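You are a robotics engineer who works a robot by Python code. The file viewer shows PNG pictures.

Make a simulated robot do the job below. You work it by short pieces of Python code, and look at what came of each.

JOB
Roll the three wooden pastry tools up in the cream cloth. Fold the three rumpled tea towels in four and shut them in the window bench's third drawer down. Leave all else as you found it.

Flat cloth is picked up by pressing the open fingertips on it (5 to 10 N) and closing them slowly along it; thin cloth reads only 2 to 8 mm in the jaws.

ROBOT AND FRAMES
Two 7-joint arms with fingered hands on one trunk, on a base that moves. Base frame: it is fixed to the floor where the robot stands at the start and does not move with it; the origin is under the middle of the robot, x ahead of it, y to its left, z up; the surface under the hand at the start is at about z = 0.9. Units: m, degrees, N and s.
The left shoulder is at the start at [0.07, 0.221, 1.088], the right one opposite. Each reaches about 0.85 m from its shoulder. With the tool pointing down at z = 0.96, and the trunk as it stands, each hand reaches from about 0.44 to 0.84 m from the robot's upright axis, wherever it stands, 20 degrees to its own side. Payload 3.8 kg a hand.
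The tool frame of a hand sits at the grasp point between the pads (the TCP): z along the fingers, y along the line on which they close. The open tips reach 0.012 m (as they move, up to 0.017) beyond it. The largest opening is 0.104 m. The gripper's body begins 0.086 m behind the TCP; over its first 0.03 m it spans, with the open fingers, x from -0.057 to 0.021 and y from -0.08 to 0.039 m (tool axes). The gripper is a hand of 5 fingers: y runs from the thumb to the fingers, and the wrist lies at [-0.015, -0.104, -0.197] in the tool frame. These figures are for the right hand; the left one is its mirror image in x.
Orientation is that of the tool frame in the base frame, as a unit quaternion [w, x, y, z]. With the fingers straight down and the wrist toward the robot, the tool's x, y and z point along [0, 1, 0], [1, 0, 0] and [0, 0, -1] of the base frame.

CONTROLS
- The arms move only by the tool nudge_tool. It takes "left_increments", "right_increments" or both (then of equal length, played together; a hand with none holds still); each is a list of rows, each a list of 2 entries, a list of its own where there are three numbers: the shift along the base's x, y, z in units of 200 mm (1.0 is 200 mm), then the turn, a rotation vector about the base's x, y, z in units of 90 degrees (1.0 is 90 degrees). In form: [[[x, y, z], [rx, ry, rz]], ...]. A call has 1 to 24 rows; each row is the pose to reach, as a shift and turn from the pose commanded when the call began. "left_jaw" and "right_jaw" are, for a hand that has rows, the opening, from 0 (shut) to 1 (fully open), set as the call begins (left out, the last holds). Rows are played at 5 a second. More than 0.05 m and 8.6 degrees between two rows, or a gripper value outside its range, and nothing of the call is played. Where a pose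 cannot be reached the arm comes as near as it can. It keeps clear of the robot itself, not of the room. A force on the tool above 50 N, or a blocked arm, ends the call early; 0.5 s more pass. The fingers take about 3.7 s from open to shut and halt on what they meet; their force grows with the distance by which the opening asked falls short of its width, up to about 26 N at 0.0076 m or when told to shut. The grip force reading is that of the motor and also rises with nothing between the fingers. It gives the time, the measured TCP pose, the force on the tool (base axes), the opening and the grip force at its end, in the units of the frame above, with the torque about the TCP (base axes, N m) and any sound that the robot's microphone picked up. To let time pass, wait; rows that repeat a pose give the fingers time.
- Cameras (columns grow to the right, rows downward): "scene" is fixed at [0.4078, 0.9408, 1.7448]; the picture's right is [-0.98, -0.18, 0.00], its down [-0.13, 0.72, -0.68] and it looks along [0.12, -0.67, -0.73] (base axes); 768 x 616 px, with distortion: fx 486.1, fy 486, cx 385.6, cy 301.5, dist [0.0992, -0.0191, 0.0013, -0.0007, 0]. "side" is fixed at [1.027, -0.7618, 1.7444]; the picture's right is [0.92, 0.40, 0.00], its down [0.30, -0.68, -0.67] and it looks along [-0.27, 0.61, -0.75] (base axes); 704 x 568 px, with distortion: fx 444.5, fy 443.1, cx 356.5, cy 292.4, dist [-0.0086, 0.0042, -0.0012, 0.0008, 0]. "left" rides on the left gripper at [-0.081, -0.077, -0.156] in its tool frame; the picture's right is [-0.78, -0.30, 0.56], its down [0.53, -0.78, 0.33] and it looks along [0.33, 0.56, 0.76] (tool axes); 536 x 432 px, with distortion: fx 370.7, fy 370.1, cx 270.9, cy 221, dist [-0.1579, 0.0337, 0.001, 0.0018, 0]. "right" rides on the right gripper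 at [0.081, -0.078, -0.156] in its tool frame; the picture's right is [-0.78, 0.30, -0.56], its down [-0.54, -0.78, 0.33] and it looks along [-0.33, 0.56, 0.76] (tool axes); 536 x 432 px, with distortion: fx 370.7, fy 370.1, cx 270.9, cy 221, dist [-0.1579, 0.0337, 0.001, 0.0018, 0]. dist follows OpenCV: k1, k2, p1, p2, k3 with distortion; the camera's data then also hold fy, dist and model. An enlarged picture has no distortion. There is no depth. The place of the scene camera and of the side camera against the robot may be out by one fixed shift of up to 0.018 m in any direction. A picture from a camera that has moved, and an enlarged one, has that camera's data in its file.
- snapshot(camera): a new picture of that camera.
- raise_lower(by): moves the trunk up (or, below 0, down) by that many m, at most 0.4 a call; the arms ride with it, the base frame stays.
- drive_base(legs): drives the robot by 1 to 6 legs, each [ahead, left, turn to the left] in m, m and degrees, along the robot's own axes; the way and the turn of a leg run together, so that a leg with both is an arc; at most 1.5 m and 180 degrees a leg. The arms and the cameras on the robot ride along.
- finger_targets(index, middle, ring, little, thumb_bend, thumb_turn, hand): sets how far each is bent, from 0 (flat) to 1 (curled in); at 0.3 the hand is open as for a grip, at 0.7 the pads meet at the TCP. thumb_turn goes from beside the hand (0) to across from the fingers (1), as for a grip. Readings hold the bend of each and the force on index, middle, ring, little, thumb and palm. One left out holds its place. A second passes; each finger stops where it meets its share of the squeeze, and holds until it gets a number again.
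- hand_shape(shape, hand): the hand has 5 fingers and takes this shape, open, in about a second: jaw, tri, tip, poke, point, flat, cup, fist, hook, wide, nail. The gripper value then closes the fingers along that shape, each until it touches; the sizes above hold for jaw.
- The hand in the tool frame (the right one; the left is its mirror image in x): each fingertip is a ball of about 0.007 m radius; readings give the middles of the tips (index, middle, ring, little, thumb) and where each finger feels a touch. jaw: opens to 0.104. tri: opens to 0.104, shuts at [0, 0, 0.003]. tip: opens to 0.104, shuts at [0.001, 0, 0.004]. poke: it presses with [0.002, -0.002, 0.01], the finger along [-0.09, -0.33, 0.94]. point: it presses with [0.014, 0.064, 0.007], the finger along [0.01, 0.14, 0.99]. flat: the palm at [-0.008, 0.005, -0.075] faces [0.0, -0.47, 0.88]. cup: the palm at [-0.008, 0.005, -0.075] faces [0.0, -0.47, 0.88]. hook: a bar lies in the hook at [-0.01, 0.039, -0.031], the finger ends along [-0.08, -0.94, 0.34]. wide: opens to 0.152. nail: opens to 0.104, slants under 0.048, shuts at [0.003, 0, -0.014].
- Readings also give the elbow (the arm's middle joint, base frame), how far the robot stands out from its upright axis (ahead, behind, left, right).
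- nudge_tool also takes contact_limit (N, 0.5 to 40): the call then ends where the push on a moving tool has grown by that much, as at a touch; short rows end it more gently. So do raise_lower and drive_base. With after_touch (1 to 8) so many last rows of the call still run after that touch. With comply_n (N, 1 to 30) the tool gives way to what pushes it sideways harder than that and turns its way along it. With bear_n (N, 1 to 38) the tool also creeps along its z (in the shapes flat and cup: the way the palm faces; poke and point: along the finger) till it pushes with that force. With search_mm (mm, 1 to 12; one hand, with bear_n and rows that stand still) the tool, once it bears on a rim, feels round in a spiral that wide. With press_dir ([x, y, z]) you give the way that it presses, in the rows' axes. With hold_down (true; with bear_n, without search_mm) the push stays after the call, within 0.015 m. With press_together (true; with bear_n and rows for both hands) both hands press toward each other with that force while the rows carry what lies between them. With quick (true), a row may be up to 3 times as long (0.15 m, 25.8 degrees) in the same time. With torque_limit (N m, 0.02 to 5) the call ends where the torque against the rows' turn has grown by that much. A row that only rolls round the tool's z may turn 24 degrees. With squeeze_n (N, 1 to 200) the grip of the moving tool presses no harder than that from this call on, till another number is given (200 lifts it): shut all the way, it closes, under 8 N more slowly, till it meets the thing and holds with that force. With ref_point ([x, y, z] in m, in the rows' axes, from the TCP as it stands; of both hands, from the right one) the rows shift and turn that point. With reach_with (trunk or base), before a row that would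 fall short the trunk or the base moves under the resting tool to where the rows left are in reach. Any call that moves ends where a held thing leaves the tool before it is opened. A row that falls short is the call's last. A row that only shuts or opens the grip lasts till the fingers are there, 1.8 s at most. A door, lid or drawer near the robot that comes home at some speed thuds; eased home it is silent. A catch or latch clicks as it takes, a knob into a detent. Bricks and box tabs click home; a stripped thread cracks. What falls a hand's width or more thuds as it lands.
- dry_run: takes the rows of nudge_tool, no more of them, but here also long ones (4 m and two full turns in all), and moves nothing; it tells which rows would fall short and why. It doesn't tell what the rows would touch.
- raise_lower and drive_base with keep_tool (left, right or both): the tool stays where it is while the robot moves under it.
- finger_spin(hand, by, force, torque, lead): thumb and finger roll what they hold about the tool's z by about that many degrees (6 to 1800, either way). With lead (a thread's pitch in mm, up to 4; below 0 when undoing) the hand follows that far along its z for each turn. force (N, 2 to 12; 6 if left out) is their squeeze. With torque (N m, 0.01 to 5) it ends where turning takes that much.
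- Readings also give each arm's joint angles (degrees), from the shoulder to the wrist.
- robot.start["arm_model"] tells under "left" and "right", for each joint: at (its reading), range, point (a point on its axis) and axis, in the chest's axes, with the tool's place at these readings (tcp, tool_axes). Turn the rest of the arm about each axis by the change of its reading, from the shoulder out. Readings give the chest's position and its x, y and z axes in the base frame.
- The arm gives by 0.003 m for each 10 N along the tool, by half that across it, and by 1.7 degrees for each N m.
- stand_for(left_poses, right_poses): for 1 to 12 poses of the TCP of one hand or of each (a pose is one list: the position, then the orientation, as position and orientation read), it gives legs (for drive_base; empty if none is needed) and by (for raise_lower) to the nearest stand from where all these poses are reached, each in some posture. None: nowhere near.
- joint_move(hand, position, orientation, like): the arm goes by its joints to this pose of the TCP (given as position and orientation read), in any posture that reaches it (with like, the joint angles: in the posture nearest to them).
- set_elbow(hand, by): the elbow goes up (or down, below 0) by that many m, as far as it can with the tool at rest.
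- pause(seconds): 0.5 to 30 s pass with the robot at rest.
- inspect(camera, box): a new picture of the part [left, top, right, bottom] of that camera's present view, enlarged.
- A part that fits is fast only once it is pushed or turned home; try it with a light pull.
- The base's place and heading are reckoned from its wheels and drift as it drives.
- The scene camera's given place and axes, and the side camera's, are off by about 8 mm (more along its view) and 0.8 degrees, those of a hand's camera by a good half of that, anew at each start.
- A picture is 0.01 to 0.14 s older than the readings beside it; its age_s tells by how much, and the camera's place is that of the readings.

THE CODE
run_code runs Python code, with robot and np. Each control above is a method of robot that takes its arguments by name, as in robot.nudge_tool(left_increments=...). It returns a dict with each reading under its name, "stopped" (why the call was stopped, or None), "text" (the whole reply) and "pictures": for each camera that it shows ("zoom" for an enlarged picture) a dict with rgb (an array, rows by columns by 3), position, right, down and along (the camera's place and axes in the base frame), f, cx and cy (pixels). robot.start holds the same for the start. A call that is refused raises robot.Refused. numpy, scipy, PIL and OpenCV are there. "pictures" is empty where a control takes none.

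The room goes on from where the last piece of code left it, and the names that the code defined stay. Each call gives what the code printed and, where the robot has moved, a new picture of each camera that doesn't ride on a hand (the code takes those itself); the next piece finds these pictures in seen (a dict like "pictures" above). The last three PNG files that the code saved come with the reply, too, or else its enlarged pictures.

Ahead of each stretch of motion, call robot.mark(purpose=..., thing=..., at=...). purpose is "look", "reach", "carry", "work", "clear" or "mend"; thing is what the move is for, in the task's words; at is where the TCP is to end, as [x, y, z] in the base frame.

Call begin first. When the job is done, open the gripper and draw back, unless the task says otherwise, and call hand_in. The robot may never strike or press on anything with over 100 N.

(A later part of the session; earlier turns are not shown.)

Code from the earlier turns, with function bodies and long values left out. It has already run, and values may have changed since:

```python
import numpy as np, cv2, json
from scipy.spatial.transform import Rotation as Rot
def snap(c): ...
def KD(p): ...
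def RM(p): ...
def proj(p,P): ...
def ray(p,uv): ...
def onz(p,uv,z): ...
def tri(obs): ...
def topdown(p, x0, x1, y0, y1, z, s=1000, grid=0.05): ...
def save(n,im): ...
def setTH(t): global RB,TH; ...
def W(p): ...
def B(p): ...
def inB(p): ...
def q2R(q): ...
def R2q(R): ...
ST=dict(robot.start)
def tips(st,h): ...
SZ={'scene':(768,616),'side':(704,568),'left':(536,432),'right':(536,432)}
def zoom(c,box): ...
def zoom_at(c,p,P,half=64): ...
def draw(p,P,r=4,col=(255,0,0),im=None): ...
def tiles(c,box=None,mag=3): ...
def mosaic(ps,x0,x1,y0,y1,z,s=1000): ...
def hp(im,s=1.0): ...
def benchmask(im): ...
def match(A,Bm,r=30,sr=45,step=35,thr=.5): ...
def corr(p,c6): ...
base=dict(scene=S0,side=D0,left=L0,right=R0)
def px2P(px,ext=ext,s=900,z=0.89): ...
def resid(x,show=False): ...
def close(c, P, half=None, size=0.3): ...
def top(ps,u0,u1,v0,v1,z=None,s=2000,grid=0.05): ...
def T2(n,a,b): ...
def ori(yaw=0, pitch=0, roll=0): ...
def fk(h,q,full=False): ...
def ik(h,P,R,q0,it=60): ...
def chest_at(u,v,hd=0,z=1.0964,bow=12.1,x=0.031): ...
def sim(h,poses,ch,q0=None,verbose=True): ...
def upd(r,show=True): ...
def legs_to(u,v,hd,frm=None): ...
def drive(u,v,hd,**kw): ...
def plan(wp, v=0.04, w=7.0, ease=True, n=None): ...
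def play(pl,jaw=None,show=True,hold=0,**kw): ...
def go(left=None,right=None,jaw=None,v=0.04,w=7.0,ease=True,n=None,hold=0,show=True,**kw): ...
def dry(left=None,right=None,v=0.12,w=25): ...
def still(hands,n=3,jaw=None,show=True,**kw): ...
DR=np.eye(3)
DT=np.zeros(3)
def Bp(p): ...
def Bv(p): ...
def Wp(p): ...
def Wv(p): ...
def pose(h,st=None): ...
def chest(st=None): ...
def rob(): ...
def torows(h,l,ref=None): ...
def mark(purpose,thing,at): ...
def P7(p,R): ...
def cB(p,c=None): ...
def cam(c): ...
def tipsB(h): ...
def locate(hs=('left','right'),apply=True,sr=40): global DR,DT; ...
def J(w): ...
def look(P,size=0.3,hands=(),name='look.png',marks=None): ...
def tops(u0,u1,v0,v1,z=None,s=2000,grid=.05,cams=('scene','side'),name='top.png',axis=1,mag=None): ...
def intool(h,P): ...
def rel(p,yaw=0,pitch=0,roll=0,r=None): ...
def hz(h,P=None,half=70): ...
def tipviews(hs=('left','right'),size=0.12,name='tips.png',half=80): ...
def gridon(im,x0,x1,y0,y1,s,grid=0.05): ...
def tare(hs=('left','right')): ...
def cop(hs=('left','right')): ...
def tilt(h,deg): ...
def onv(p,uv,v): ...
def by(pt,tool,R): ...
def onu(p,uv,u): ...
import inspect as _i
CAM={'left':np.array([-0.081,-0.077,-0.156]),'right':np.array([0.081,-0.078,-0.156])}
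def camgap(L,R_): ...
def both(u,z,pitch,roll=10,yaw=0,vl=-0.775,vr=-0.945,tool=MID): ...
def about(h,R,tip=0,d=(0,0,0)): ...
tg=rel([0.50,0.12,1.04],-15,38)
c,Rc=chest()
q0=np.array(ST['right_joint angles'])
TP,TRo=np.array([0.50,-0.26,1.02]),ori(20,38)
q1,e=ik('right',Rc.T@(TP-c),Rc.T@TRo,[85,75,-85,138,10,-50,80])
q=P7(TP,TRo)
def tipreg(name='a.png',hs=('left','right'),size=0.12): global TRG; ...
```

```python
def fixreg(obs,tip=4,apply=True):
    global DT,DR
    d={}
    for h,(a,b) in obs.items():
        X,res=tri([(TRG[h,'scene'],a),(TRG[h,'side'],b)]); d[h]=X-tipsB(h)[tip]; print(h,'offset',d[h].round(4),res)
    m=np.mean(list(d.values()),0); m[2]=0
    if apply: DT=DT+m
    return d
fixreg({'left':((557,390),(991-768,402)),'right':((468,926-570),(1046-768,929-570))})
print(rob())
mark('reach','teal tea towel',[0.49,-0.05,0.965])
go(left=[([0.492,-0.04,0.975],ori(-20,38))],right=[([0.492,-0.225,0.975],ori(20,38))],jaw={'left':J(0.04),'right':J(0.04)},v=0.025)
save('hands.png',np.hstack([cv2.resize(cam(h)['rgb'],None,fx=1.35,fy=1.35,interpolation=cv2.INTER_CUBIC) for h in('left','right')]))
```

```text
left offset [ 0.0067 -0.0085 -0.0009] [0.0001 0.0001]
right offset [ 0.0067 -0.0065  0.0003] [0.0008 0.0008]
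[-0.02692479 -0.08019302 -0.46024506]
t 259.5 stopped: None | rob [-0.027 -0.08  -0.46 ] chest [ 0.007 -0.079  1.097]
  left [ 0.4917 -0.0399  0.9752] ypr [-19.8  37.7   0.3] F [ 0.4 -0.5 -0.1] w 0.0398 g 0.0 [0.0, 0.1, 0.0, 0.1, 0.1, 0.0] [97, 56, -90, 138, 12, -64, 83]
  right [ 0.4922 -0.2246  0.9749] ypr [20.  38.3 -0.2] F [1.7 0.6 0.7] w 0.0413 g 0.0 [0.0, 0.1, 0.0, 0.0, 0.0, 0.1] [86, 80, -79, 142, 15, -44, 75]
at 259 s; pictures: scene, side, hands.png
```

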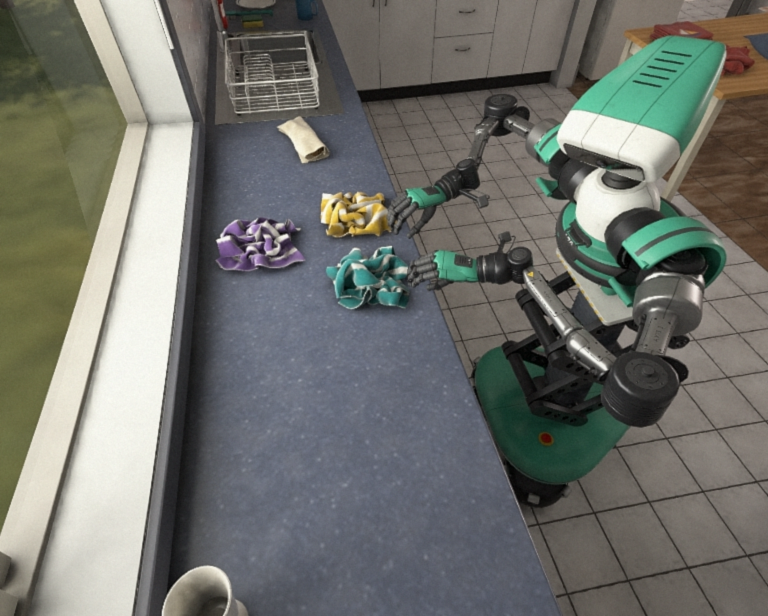

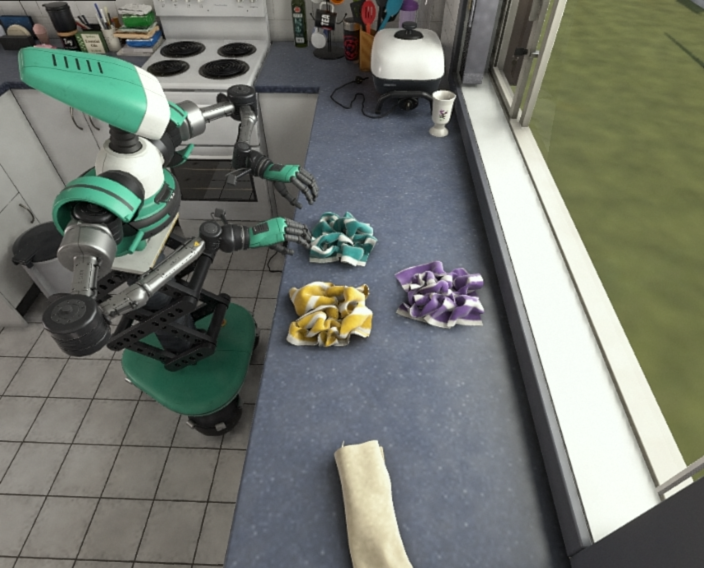

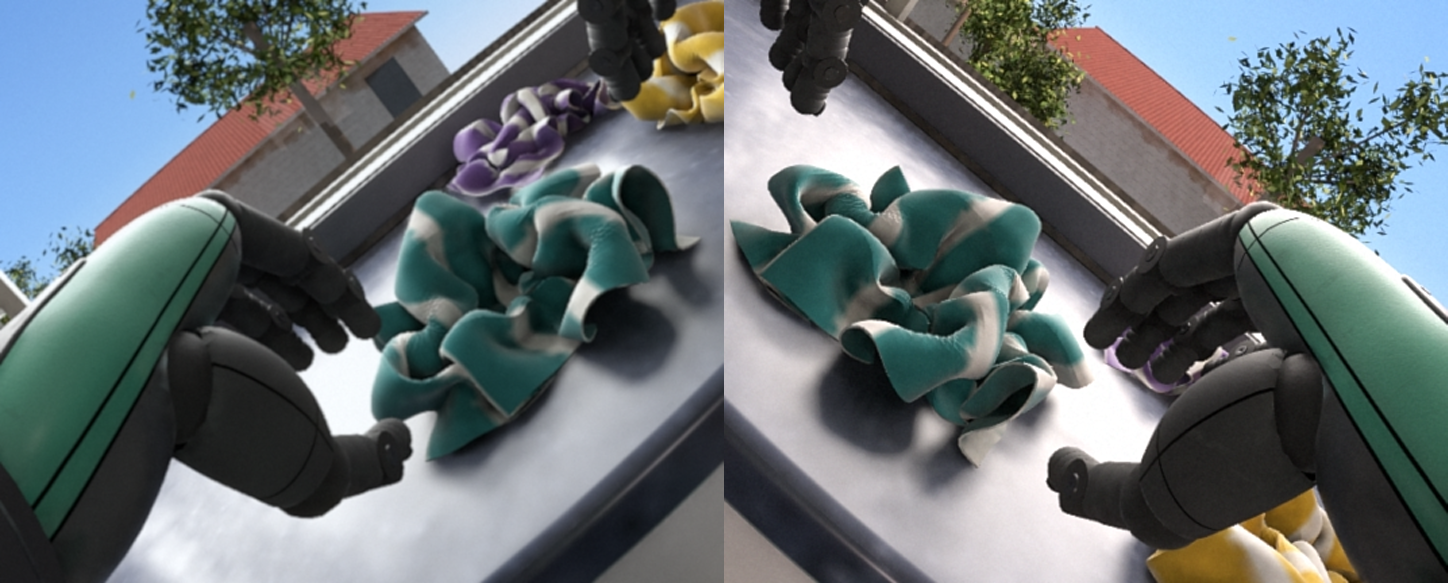

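```python
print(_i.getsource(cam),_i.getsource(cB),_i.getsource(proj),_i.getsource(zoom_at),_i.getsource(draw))
def view(c,P,size=0.12,W=720,H=560):
    # upright virtual camera on bench point P
    P=np.array(P,float); p=cB(base[c],c) if c in('scene','side') else cam(c)
    d=P-p['position']; D=np.linalg.norm(d); al=d/D
    rt=np.cross(al,[0,0,1.]); rt/=np.linalg.norm(rt); dn=np.cross(al,rt); f=W*D/size
    cor=[p['position']+D*(al+rt*sx*W/2/f+dn*sy*H/2/f) for sx in(-1,0,1) for sy in(-1,0,1)]
    uv=proj(p,cor); w,h=SZ[c]; lo=np.maximum(uv.min(0)-2,0); hi=np.minimum(uv.max(0)+2,[w,h])
    hw=max((hi[0]-lo[0])/2,(hi[1]-lo[1])/2*w/h,w/12); hw=min(hw,w/2); hh=hw*h/w
    cx,cy=(lo+hi)/2; cx=np.clip(cx,hw,w-hw); cy=np.clip(cy,hh,h-hh)
    z=cB(zoom(c,[cx-hw,cy-hh,cx+hw,cy+hh]))
    X,Y=np.meshgrid(np.arange(W),np.arange(H)); ry=al+rt*((X-W/2)/f)[...,None]+dn*((Y-H/2)/f)[...,None]
    m=proj(z,(z['position']+ry).reshape(-1,3)).reshape(H,W,2).astype(np.float32)
    im=cv2.remap(z['rgb'],m[...,0],m[...,1],cv2.INTER_CUBIC)
    if c in('left','right'): im=(255*(im/255.)**0.75).astype(np.uint8)
    return dict(rgb=im,position=z['position'],right=rt,down=dn,along=al,f=f,cx=W/2,cy=H/2,cam=c)
def views(specs,name='v.png',cols=2,marks=None,**k):
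    global V
    V=[view(*s,**k) for s in specs]; ims=[draw(v,marks,im=v['rgb'].copy(),r=3) if marks is not None else v['rgb'] for v in V]
    while len(ims)%cols: ims.append(ims[0]*0)
    save(name,np.vstack([np.hstack(ims[i:i+cols]) for i in range(0,len(ims),cols)])); return V
NL=[0.535,-0.055,0.92];NR=[0.525,-0.215,0.925]
views([('left',NL,0.13),('right',NR,0.13),('right',NL,0.13),('left',NR,0.13)])
```

```text
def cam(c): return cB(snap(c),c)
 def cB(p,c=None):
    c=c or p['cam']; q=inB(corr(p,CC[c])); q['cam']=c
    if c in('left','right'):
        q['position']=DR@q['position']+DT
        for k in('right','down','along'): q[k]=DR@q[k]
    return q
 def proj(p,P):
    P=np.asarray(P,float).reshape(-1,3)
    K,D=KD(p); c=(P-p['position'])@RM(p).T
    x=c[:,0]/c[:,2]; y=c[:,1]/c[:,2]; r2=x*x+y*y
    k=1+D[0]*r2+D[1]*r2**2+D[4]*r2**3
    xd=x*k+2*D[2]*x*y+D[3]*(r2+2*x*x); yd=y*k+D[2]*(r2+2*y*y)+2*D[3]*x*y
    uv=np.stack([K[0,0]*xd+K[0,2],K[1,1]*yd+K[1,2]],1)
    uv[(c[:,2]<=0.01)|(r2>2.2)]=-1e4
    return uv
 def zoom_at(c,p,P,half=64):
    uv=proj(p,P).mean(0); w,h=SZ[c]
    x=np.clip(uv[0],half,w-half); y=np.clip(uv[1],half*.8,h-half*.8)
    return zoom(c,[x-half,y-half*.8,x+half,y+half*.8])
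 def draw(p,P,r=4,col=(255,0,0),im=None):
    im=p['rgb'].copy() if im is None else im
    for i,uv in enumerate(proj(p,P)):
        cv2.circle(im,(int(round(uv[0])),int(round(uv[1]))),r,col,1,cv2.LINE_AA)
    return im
at 259 s; pictures: v.png
```

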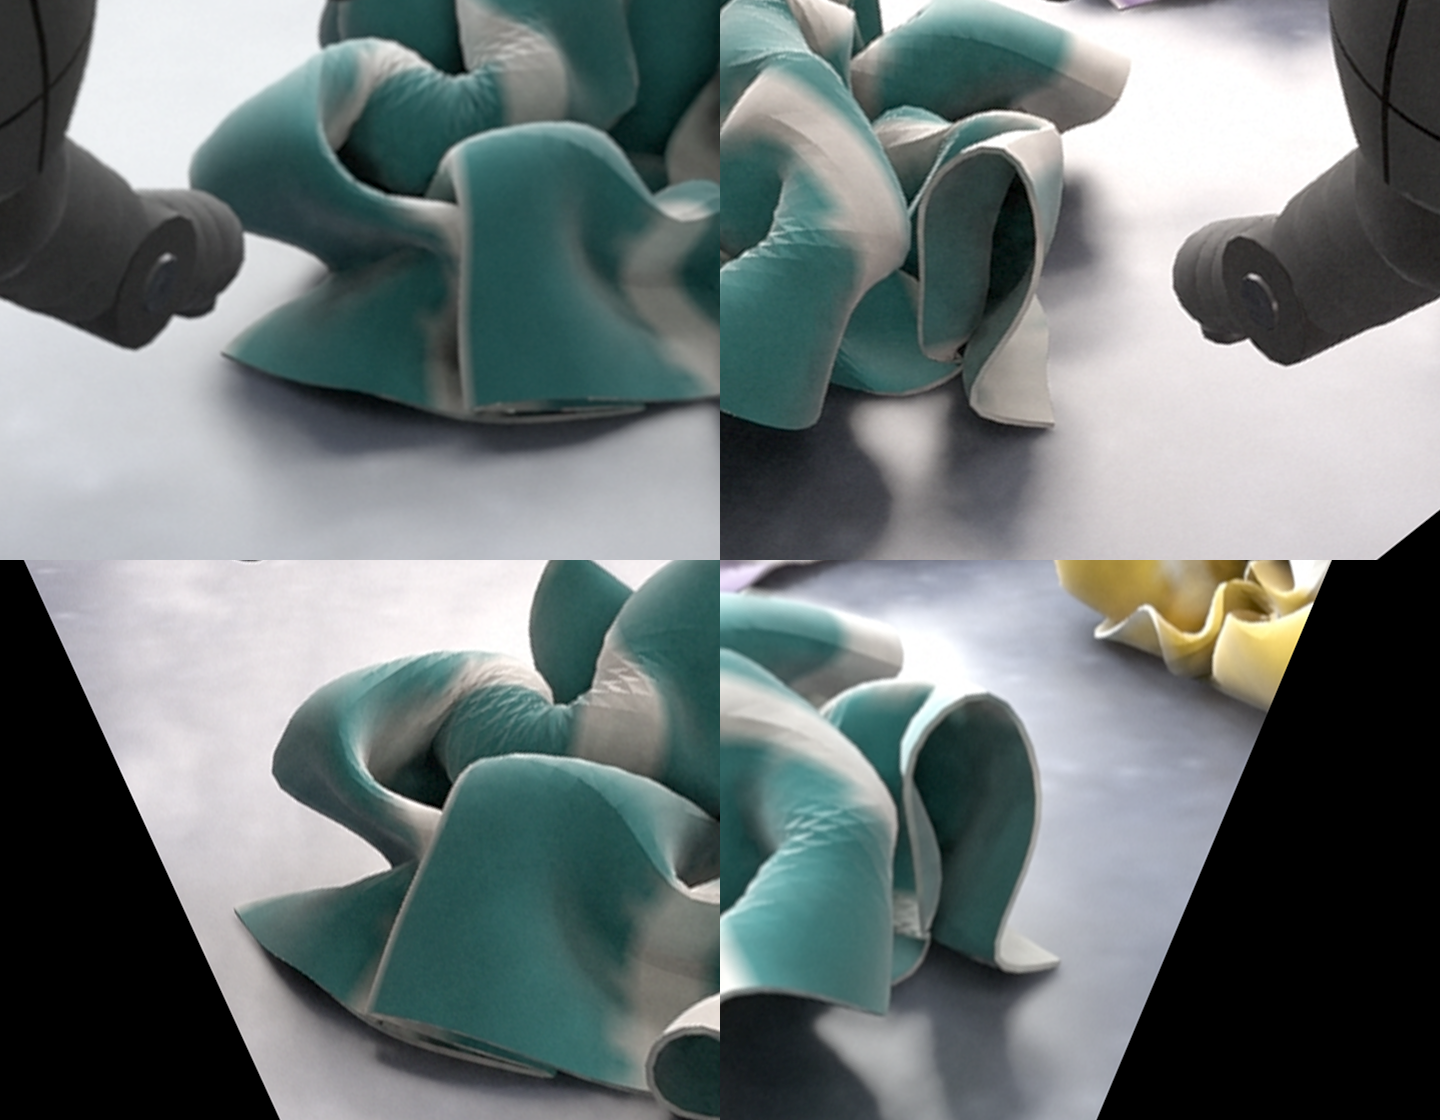

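```python
def T(*obs):
    # (index into V, x, y) in the coordinates of the montage
    X,res=tri([(V[i],(x%720,y%560)) for i,x,y in obs]); print(X.round(4),res); return X
T((0,222,353),(2,235,910));T((0,468,411),(2,370,1014));T((0,330,272),(2,392,868));T((0,465,150),(2,470,765))
T((1,1053,426),(3,1060,962));T((1,990,147),(3,980,695));T((1,972,405),(3,1000,968));T((1,1043,235),(3,1036,790));T((1,920,230),(3,908,790))
```

```text
[ 0.5314 -0.0296  0.9027] [0.0028 0.0028]
[ 0.5109 -0.0742  0.9054] [0.0027 0.0027]
[ 0.5573 -0.0484  0.9057] [0.0024 0.0024]
[ 0.5428 -0.0735  0.9393] [0.0028 0.0028]
[ 0.5213 -0.2093  0.8997] [0.0034 0.0034]
[ 0.532  -0.1997  0.9515] [0.0026 0.0026]
[ 0.5196 -0.1945  0.9054] [0.0024 0.0024]
[ 0.5289 -0.2086  0.9338] [0.0013 0.0013]
[ 0.5345 -0.1864  0.9354] [0.0035 0.0035]
at 259 s; pictures: none, as the robot has not moved
```

```python
def spin(R,deg): return R@Rot.from_euler('z',deg,degrees=True).as_matrix()
RW=spin(ori(20,50),45); print(RW.round(2))
print(np.array(ST['right_fingertips']),np.array(ST['left_fingertips']))
Lq=[([0.52,-0.043,0.917],ori(-26,0)),([0.44,-0.03,0.917],ori(-10,5)),([0.442,-0.03,0.905],ori(-10,45))]
Rq=[([0.54,-0.21,0.935],RW),([0.48,-0.24,0.95],spin(ori(20,42),25)),([0.48,-0.26,0.96],ori(15,35))]
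dry(Lq,Rq)
sim('left',Lq,chest());sim('right',Rq,chest())
```

```text
[[ 0.19  0.67  0.72]
 [ 0.82 -0.51  0.26]
 [ 0.54  0.54 -0.64]]
[[ 0.0058  0.0273  0.0039]
 [-0.0105  0.0285  0.0039]
 [-0.0266  0.0275 -0.0001]
 [-0.0428  0.03   -0.0127]
 [-0.0003 -0.0284  0.0032]] [[-0.0066  0.0258  0.0038]
 [ 0.0108  0.0283  0.0038]
 [ 0.0284  0.0274  0.0001]
 [ 0.0425  0.0295 -0.0122]
 [ 0.0002 -0.0254  0.0024]]
dry: left hand would fall short: row 5 (row 5: joint 4 at its end (1 is at the shoulder); short by 0.004 m and 13.0 degrees; another posture of the arm reaches the last pose; with reach_with the robot looks for a place from which the rows are in reach)
right hand would fall short: row 3, 4, 5 (row 3: joint 4 at its end (1 is at the shoulder); short by 0.012 m and 3.0 degrees; another posture of the arm reaches the last pose; with reach_with the robot looks for a place from which the rows are in reach)
left fingertips at the last pose, as now bent (base frame): [[0.453, 0.132, 0.921], [0.451, 0.149, 0.922], [0.445, 0.165, 0.925], [0.435, 0.177, 0.935], [0.415, 0.131, 0.886]]
right fingertips at the last pose, as now bent (base frame): [[0.565, -0.049, 0.972], [0.576, -0.062, 0.973], [0.583, -0.076, 0.976], [0.589, -0.092, 0.987], [0.532, -0.08, 0.941]]
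left [ 0.52  -0.043  0.917] [107.  41. -91. 110.  67. -64.  49.] err 0.000 worst 0.000 elbow [0.29 0.31 1.11]
left [ 0.44  -0.03   0.917] [108.  46. -93. 132.  53. -80.  80.] err 0.000 worst 0.000 elbow [0.27 0.33 1.11]
left [ 0.442 -0.03   0.905] [  96.   47. -113.  143.  -18.  -88.  103.] err 0.003 worst 0.006 elbow [0.26 0.34 1.05]
right [ 0.54  -0.21   0.935] [ 72.  56. -78. 133. -10. -80. 120.] err 0.000 worst 0.000 elbow [ 0.21 -0.53  1.  ]
right [ 0.48 -0.24  0.95] [ 72.  74. -74. 143.  -0. -63. 102.] err 0.017 worst 0.017 elbow [ 0.14 -0.57  1.04]
right [ 0.48 -0.26  0.96] [ 65.  84. -59. 143.  19. -45.  72.] err 0.005 worst 0.016 elbow [ 0.1  -0.59  1.07]
at 259 s; pictures: scene, side
```

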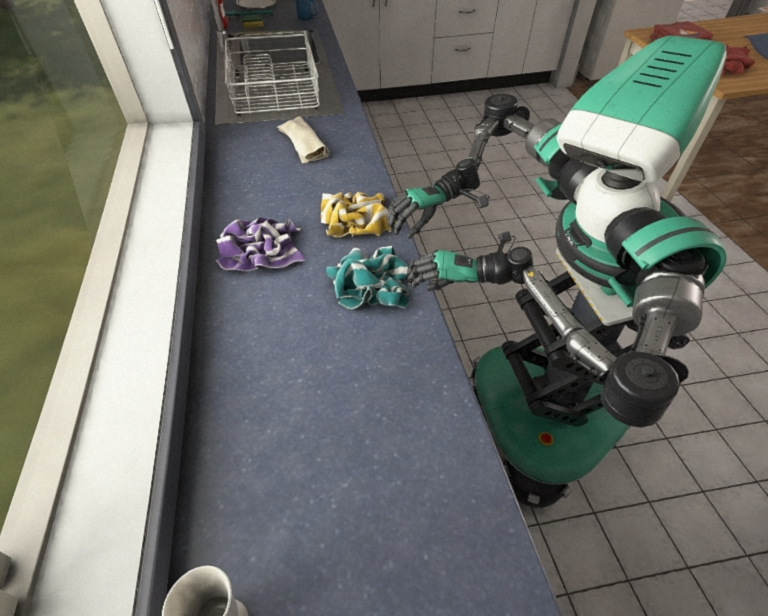

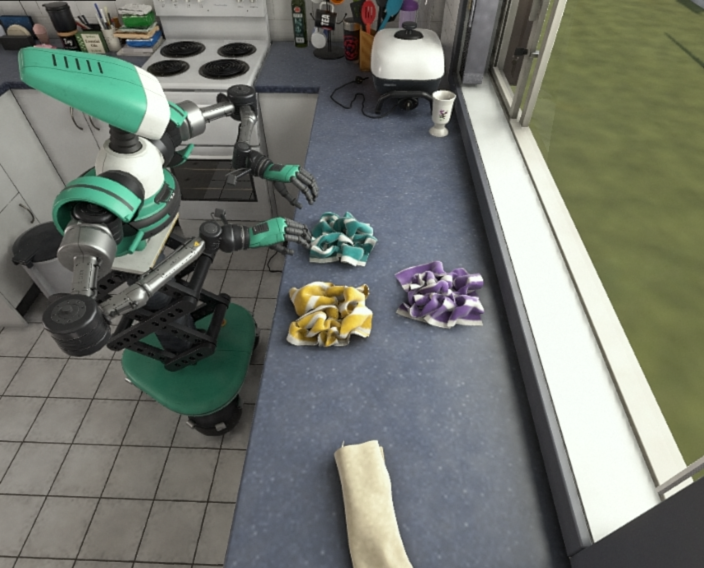

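```python
for dz in(0.12,0.2):
    print(dz); ch=chest_at(-0.027,-0.08,-0.46,1.097+dz)
    sim('left',Lq+[([0.5,0.2,1.1],ori(-10,35)),([0.52,0.2,1.4],ori(-10,35)),([0.78,0.2,1.12],ori(-10,30)),([0.52,0.2,0.92],ori(-10,45))],ch)
    sim('right',Rq+[([0.5,-0.25,1.1],ori(10,35)),([0.52,-0.25,1.4],ori(10,35)),([0.78,-0.25,1.12],ori(10,30)),([0.52,-0.25,0.92],ori(10,45))],ch)
```

```text
0.12
left [ 0.52  -0.043  0.917] [ 97.  40. -99. 107.  52. -54.  55.] err 0.000 worst 0.000 elbow [0.29 0.3  1.18]
left [ 0.44  -0.03   0.917] [  93.   45. -101.  128.   31.  -73.   85.] err 0.000 worst 0.000 elbow [0.27 0.32 1.17]
left [ 0.442 -0.03   0.905] [  75.   45. -114.  128.  -38.  -83.  108.] err 0.000 worst 0.000 elbow [0.24 0.33 1.1 ]
left [0.5 0.2 1.1] [106.  98. -95. 137.  32. -34.  62.] err 0.000 worst 0.001 elbow [0.03 0.43 1.21]
left [0.52 0.2  1.4 ] [129.  71. -68. 106.  79. -69.  29.] err 0.000 worst 0.000 elbow [0.15 0.41 1.27]
left [0.78 0.2  1.12] [102.  44. -84.  62.  72. -29.  17.] err 0.000 worst 0.000 elbow [0.28 0.32 1.21]
left [0.52 0.2  0.92] [ 36.  82. -63. 119. -55. -37. 127.] err 0.000 worst 0.000 elbow [0.09 0.43 1.15]
right [ 0.54  -0.21   0.935] [ 59.  51. -83. 120. -28. -74. 131.] err 0.000 worst 0.000 elbow [ 0.19 -0.51  1.07]
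right [ 0.48 -0.24  0.95] [ 62.  70. -88. 135. -28. -62. 116.] err 0.000 worst 0.000 elbow [ 0.14 -0.57  1.13]
right [ 0.48 -0.26  0.96] [ 70.  79. -88. 135. -17. -43.  94.] err 0.000 worst 0.000 elbow [ 0.11 -0.58  1.16]
right [ 0.5  -0.25  1.1 ] [ 88.  76. -78. 141.  20. -56.  75.] err 0.000 worst 0.000 elbow [ 0.13 -0.58  1.19]
right [ 0.52 -0.25  1.4 ] [122.  54. -60. 109.  66. -79.  44.] err 0.000 worst 0.000 elbow [ 0.21 -0.52  1.29]
right [ 0.78 -0.25  1.12] [ 97.  33. -76.  65.  49. -37.  35.] err 0.000 worst 0.000 elbow [ 0.3  -0.44  1.19]
right [ 0.52 -0.25  0.92] [ 45.  65. -71. 123. -41. -48. 103.] err 0.000 worst 0.000 elbow [ 0.13 -0.55  1.09]
0.2
left [ 0.52  -0.043  0.917] [  90.   37. -104.  100.   42.  -47.   60.] err 0.000 worst 0.000 elbow [0.29 0.29 1.23]
left [ 0.44  -0.03   0.917] [  82.   42. -104.  121.   19.  -68.   89.] err 0.000 worst 0.000 elbow [0.26 0.31 1.2 ]
left [ 0.442 -0.03   0.905] [  64.   41. -113.  114.  -47.  -80.  115.] err 0.000 worst 0.000 elbow [0.23 0.31 1.13]
left [0.5 0.2 1.1] [  94.   96. -100.  134.    1.  -30.   85.] err 0.000 worst 0.000 elbow [0.05 0.43 1.28]
left [0.52 0.2  1.4 ] [116.  81. -65. 118.  74. -60.  34.] err 0.000 worst 0.000 elbow [0.12 0.42 1.32]
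left [0.78 0.2  1.12] [ 94.  44. -84.  61.  65. -21.  22.] err 0.000 worst 0.000 elbow [0.28 0.32 1.26]
left [0.52 0.2  0.92] [ -6.  42.  -8. 106. -73.  -8. 110.] err 0.000 worst 0.000 elbow [0.   0.33 1.07]
right [ 0.54  -0.21   0.935] [ 51.  46. -84. 107. -39. -70. 139.] err 0.000 worst 0.000 elbow [ 0.18 -0.49  1.12]
right [ 0.48 -0.24  0.95] [ 52.  63. -88. 123. -41. -60. 124.] err 0.000 worst 0.000 elbow [ 0.14 -0.55  1.17]
right [ 0.48 -0.26  0.96] [ 60.  72. -90. 125. -34. -43. 105.] err 0.000 worst 0.000 elbow [ 0.13 -0.57  1.21]
right [ 0.5  -0.25  1.1 ] [ 77.  75. -82. 138.   1. -53.  84.] err 0.000 worst 0.000 elbow [ 0.14 -0.58  1.25]
right [ 0.52 -0.25  1.4 ] [113.  62. -61. 121.  60. -72.  51.] err 0.000 worst 0.000 elbow [ 0.19 -0.55  1.33]
right [ 0.78 -0.25  1.12] [ 91.  33. -79.  64.  41. -30.  43.] err 0.000 worst 0.000 elbow [ 0.3  -0.44  1.24]
right [ 0.52 -0.25  0.92] [ 30.  55. -62. 110. -57. -42. 110.] err 0.000 worst 0.000 elbow [ 0.11 -0.53  1.12]
at 259 s; pictures: none, as the robot has not moved
```

```python
upd(robot.raise_lower(by=0.12,keep_tool='both'),False)
RW=spin(ori(12,50),60)
def thumb(w): return np.array([0,-(w/2+0.008),0.003])
mark('reach','teal tea towel',by([0.546,-0.2,0.93],thumb(0.03),RW)[0])
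go(right=[by([0.512,-0.198,0.947],thumb(0.03),RW)],left=[([0.485,0.0,0.965],ori(-26,15))],jaw={'right':J(0.03),'left':J(0.028)})
print(tipsB('right').round(3))
views([('right',[0.53,-0.205,0.93],0.12),('left',[0.53,-0.205,0.93],0.12),('scene',[0.53,-0.205,0.93],0.14),('side',[0.53,-0.205,0.93],0.14)],marks=[[0.546,-0.198,0.93],[0.532,-0.198,0.937]]+list(tipsB('right')))
```

```text
t 264.7 stopped: None | rob [-0.027 -0.08  -0.46 ] chest [-0.033 -0.079  1.221]
  left [4.849e-01 4.000e-04 9.664e-01] ypr [-26.5  15.1   0.1] F [ 0.3 -0.2  0. ] w 0.0291 g 0.0 [0.0, 0.1, 0.1, 0.1, 0.0, 0.1] [95, 54, -106, 120, 34, -43, 67]
  right [ 0.5205 -0.2166  0.9587] ypr [-35.7  30.7  41.2] F [2.  1.3 1. ] w 0.0287 g 0.2 [0.0, 0.1, 0.0, 0.0, 0.1, 0.0] [49, 42, -75, 116, -19, -90, 134]
[[ 0.537 -0.229  0.969]
 [ 0.53  -0.239  0.958]
 [ 0.52  -0.251  0.949]
 [ 0.505 -0.264  0.947]
 [ 0.511 -0.198  0.947]]
at 265 s; pictures: scene, side, v.png
```

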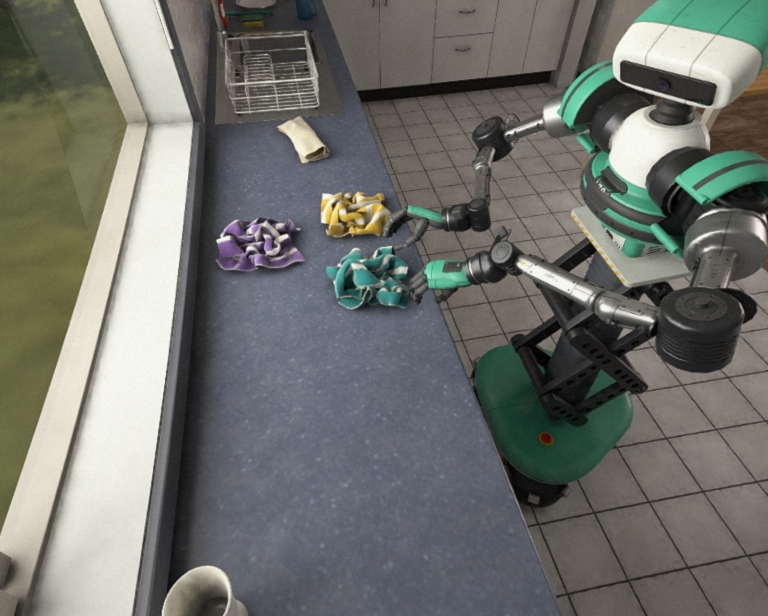

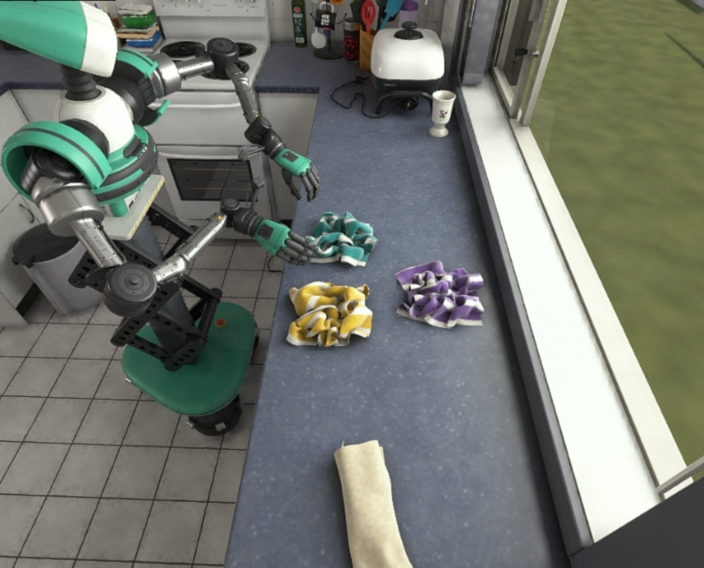

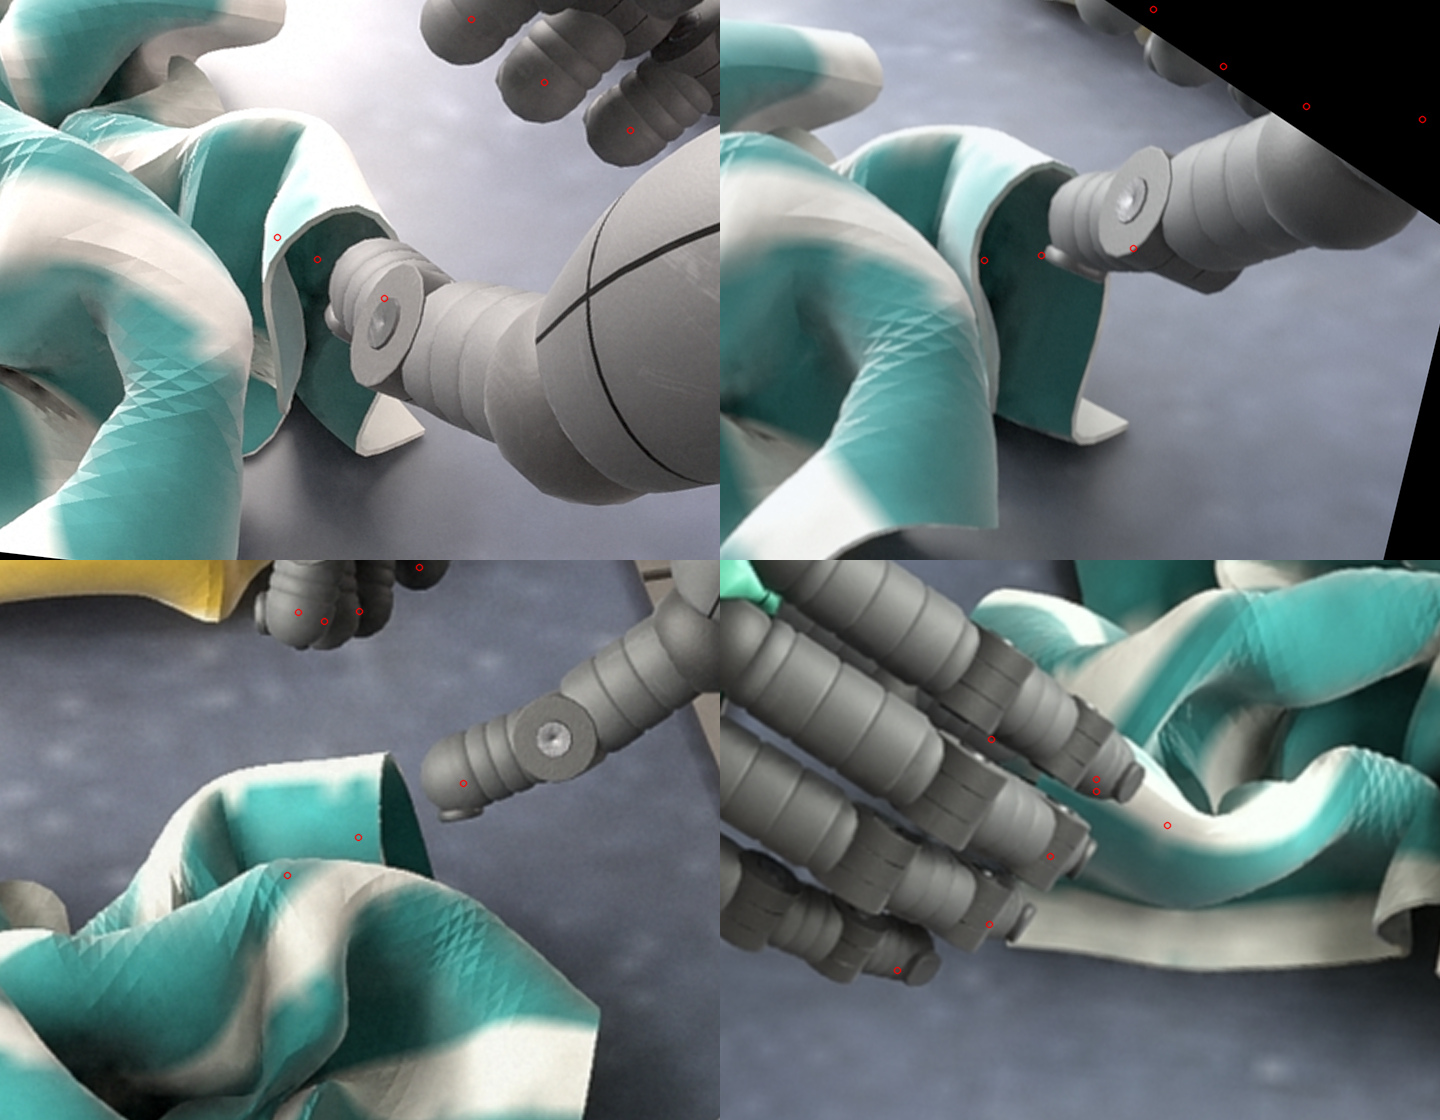

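```python
T((0,355,208),(2,388,753));T((0,425,432),(3,1007,945));T((0,425,432),(1,1129,426));T((0,355,208),(1,1045,163));T((0,375,290),(2,452,778));T((0,267,290),(1,978,255))
```

```text
[ 0.525  -0.2014  0.9534] [0.0008 0.0008]
[ 0.5153 -0.2087  0.9026] [0.0008 0.0008]
[ 0.5165 -0.2072  0.9043] [0.003 0.003]
[ 0.5295 -0.2007  0.952 ] [0.0034 0.0034]
[ 0.5132 -0.1976  0.9482] [0.0007 0.0007]
[ 0.5297 -0.1854  0.9417] [0.0029 0.0029]
at 265 s; pictures: none, as the robot has not moved
```

```python
def shut_on(h,w,keep='thumb',extra=(0,0,0),R=None):
    # pose that keeps one side still while the jaw closes from w
    p,R0_=pose(h); R=R0_ if R is None else R; s=-1 if keep=='thumb' else 1
    t0=np.array([0,s*(w/2+0.008),0.003]); t1=np.array([0,s*0.007,0.003])
    return by(p+R0_@t0+np.array(extra),t1,R)
go(right=[by([0.524,-0.198,0.937],thumb(0.03),RW),by([0.540,-0.200,0.930],thumb(0.03),RW),by([0.540,-0.209,0.926],thumb(0.03),RW)],v=0.012,show=False)
print(tipsB('right').round(3))
go(right=[shut_on('right',0.029)],n=5,hold=1,ease=False,jaw={'right':0},squeeze_n=20)
views([('right',[0.53,-0.205,0.93],0.12),('left',[0.53,-0.205,0.93],0.12),('scene',[0.55,-0.13,0.93],0.26),('left',NL,0.13)])
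```

```text
[[ 0.566 -0.24   0.947]
 [ 0.559 -0.25   0.936]
 [ 0.549 -0.261  0.927]
 [ 0.534 -0.274  0.925]
 [ 0.541 -0.208  0.925]]
t 268.0 stopped: None | rob [-0.027 -0.08  -0.46 ] chest [-0.033 -0.079  1.222]
  left [4.847e-01 3.000e-04 9.664e-01] ypr [-26.5  15.1   0.1] F [ 0.3 -0.3  0.1] w 0.0291 g 0.0 [0.0, 0.0, 0.0, 0.0, 0.1, 0.1] [94, 54, -106, 120, 34, -43, 67]
  right [ 0.5424 -0.2152  0.9305] ypr [-36.1  31.   41.9] F [1.9 1.  0.9] w 0.0 g 19.9 [0.0, 0.0, 0.0, 0.0, 0.0, 0.0] [49, 39, -76, 108, -22, -86, 137]
at 269 s; pictures: scene, side, v.png
```

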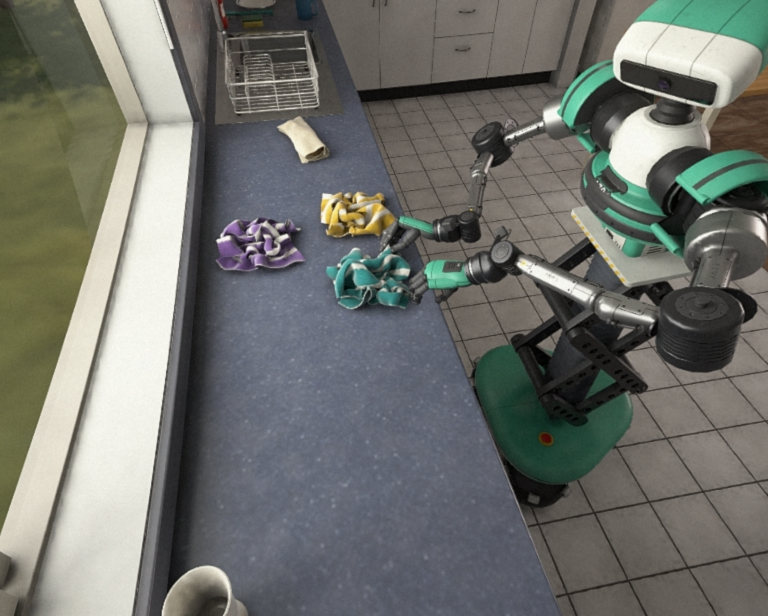

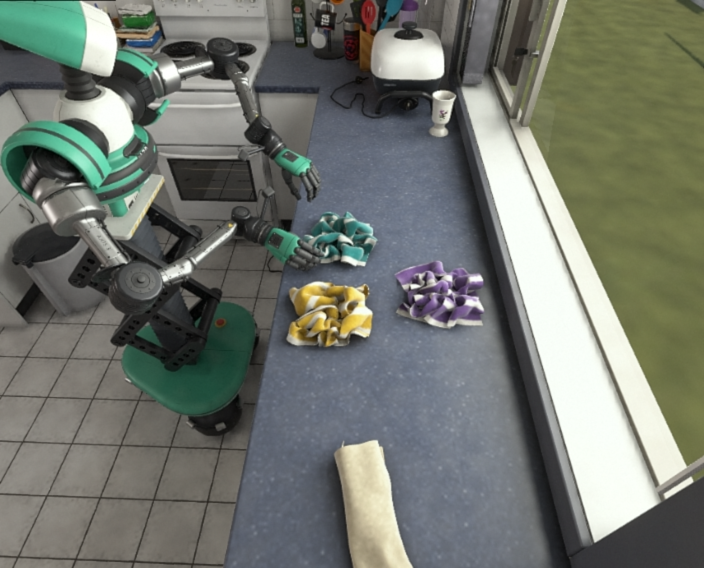

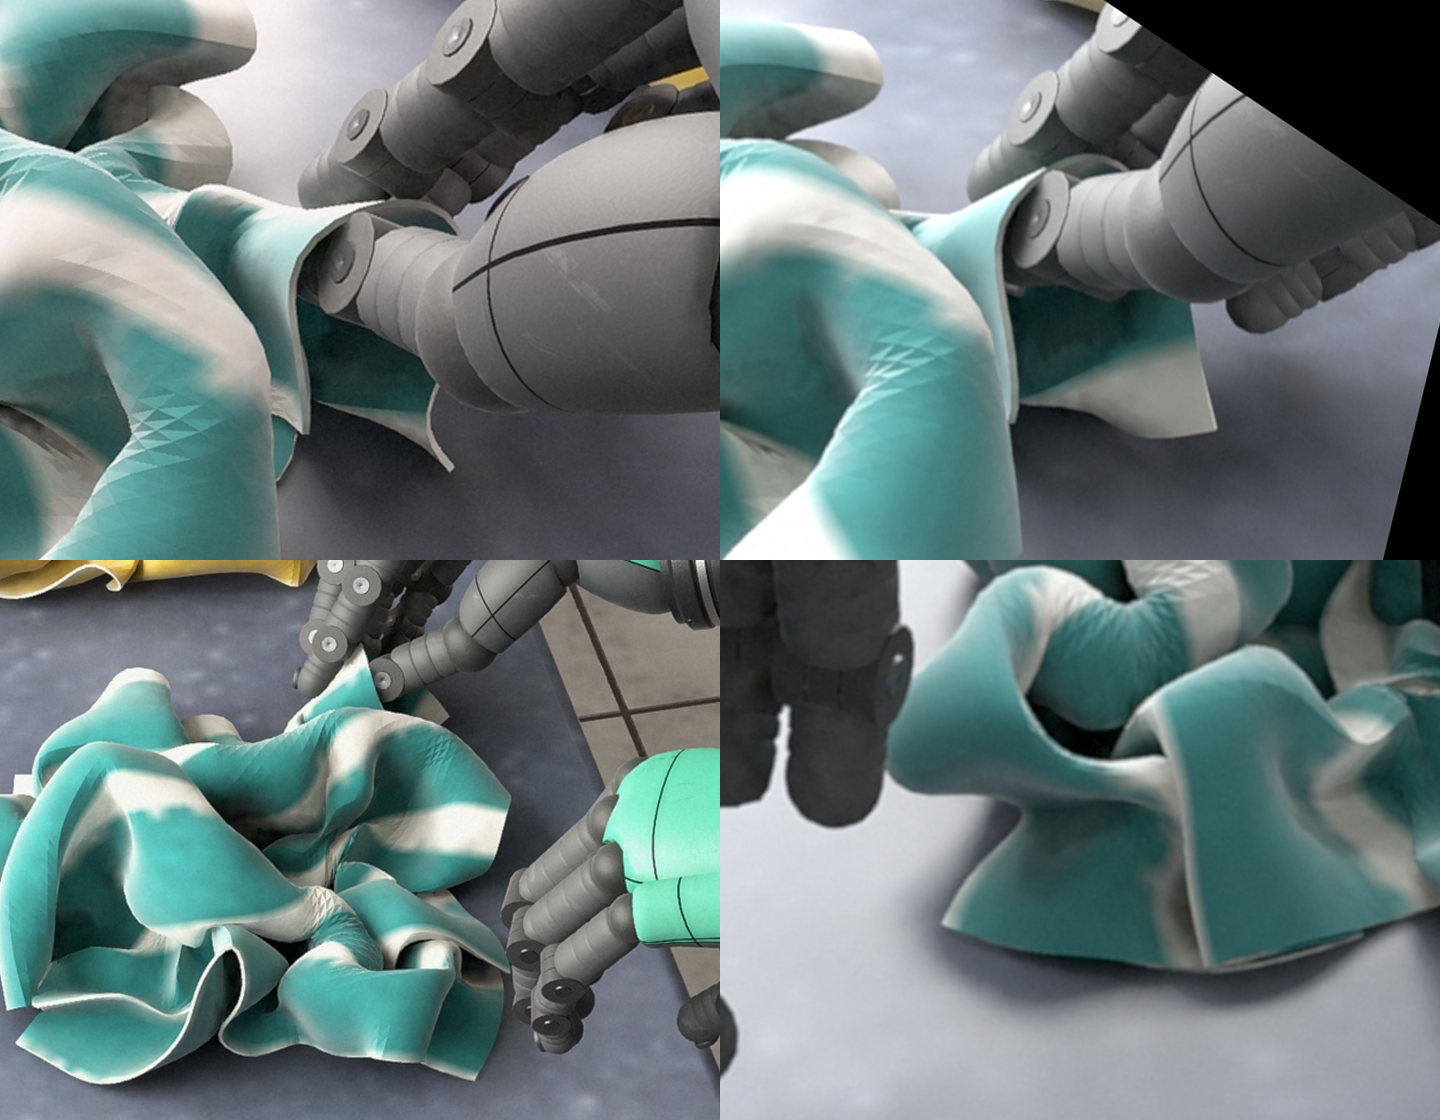

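```python
T((3,943,925),(2,476,1080));T((3,1207,968),(2,512,972));T((3,1022,815),(2,425,1060))
IDX=np.array(ST['left_fingertips'][0]); print(IDX)
Lp=by([0.535,-0.057,0.915],IDX,ori(-26,-1))
for R in(RW,spin(ori(18,45),30),ori(20,40)):
    print(camgap(Lp,(pose('right')[0],R)).round(3))
```

```text
[ 0.5311 -0.0286  0.9066] [0.0004 0.0004]
[ 0.5076 -0.0718  0.9114] [0.0003 0.0003]
[ 0.5485 -0.0431  0.9112] [0.0051 0.0051]
[-0.0057  0.0209  0.0042]
[-0.006  0.047  0.022]
[0.031 0.068 0.055]
[0.052 0.111 0.077]
at 269 s; pictures: none, as the robot has not moved
```

```python
RLp=ori(-26,-1); pr=pose('right')[0]
mark('reach','teal tea towel',Lp[0])
go(left=[by([0.524,-0.045,0.95],IDX,ori(-26,2)),by([0.531,-0.054,0.924],IDX,RLp)],right=[(pr+[0,-0.002,0.004],spin(ori(16,46),40)),(pr+[-0.002,-0.004,0.007],spin(ori(18,45),22))],v=0.025,show=False)
go(left=[by([0.532,-0.055,0.908],IDX,RLp)],n=4,ease=False,contact_limit=3)
print(tipsB('left').round(3))
views([('right',NL,0.14),('left',NL,0.13),('scene',[0.55,-0.13,0.93],0.26),('side',[0.55,-0.13,0.93],0.26)])
```

```text
t 272.6 stopped: stopped in row 4 (left hand): the force on the tool changed by as much as was asked; the commanded pose now lies on the row's line, as far along as the tool got | rob [-0.027 -0.08  -0.46 ] chest [-0.034 -0.079  1.222]
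  left [ 0.5163 -0.0408  0.9157] ypr [-25.8  -0.8  -0. ] F [0.4 0.3 2.5] w 0.0282 g 0.1 [0.1, 0.0, 0.0, 0.0, 0.0, 0.1] [96, 34, -109, 97, 59, -46, 54]
  right [ 0.5399 -0.2198  0.9378] ypr [ 1.8 42.5 15.1] F [2.2 1.1 0.5] w 0.0 g 20.2 [0.1, 0.0, 0.0, 0.0, 0.0, 0.1] [56, 55, -85, 113, -28, -56, 116]
[[ 0.531 -0.055  0.912]
 [ 0.54  -0.04   0.911]
 [ 0.548 -0.025  0.915]
 [ 0.557 -0.015  0.928]
 [ 0.496 -0.031  0.913]]
at 273 s; pictures: scene, side, v.png
```

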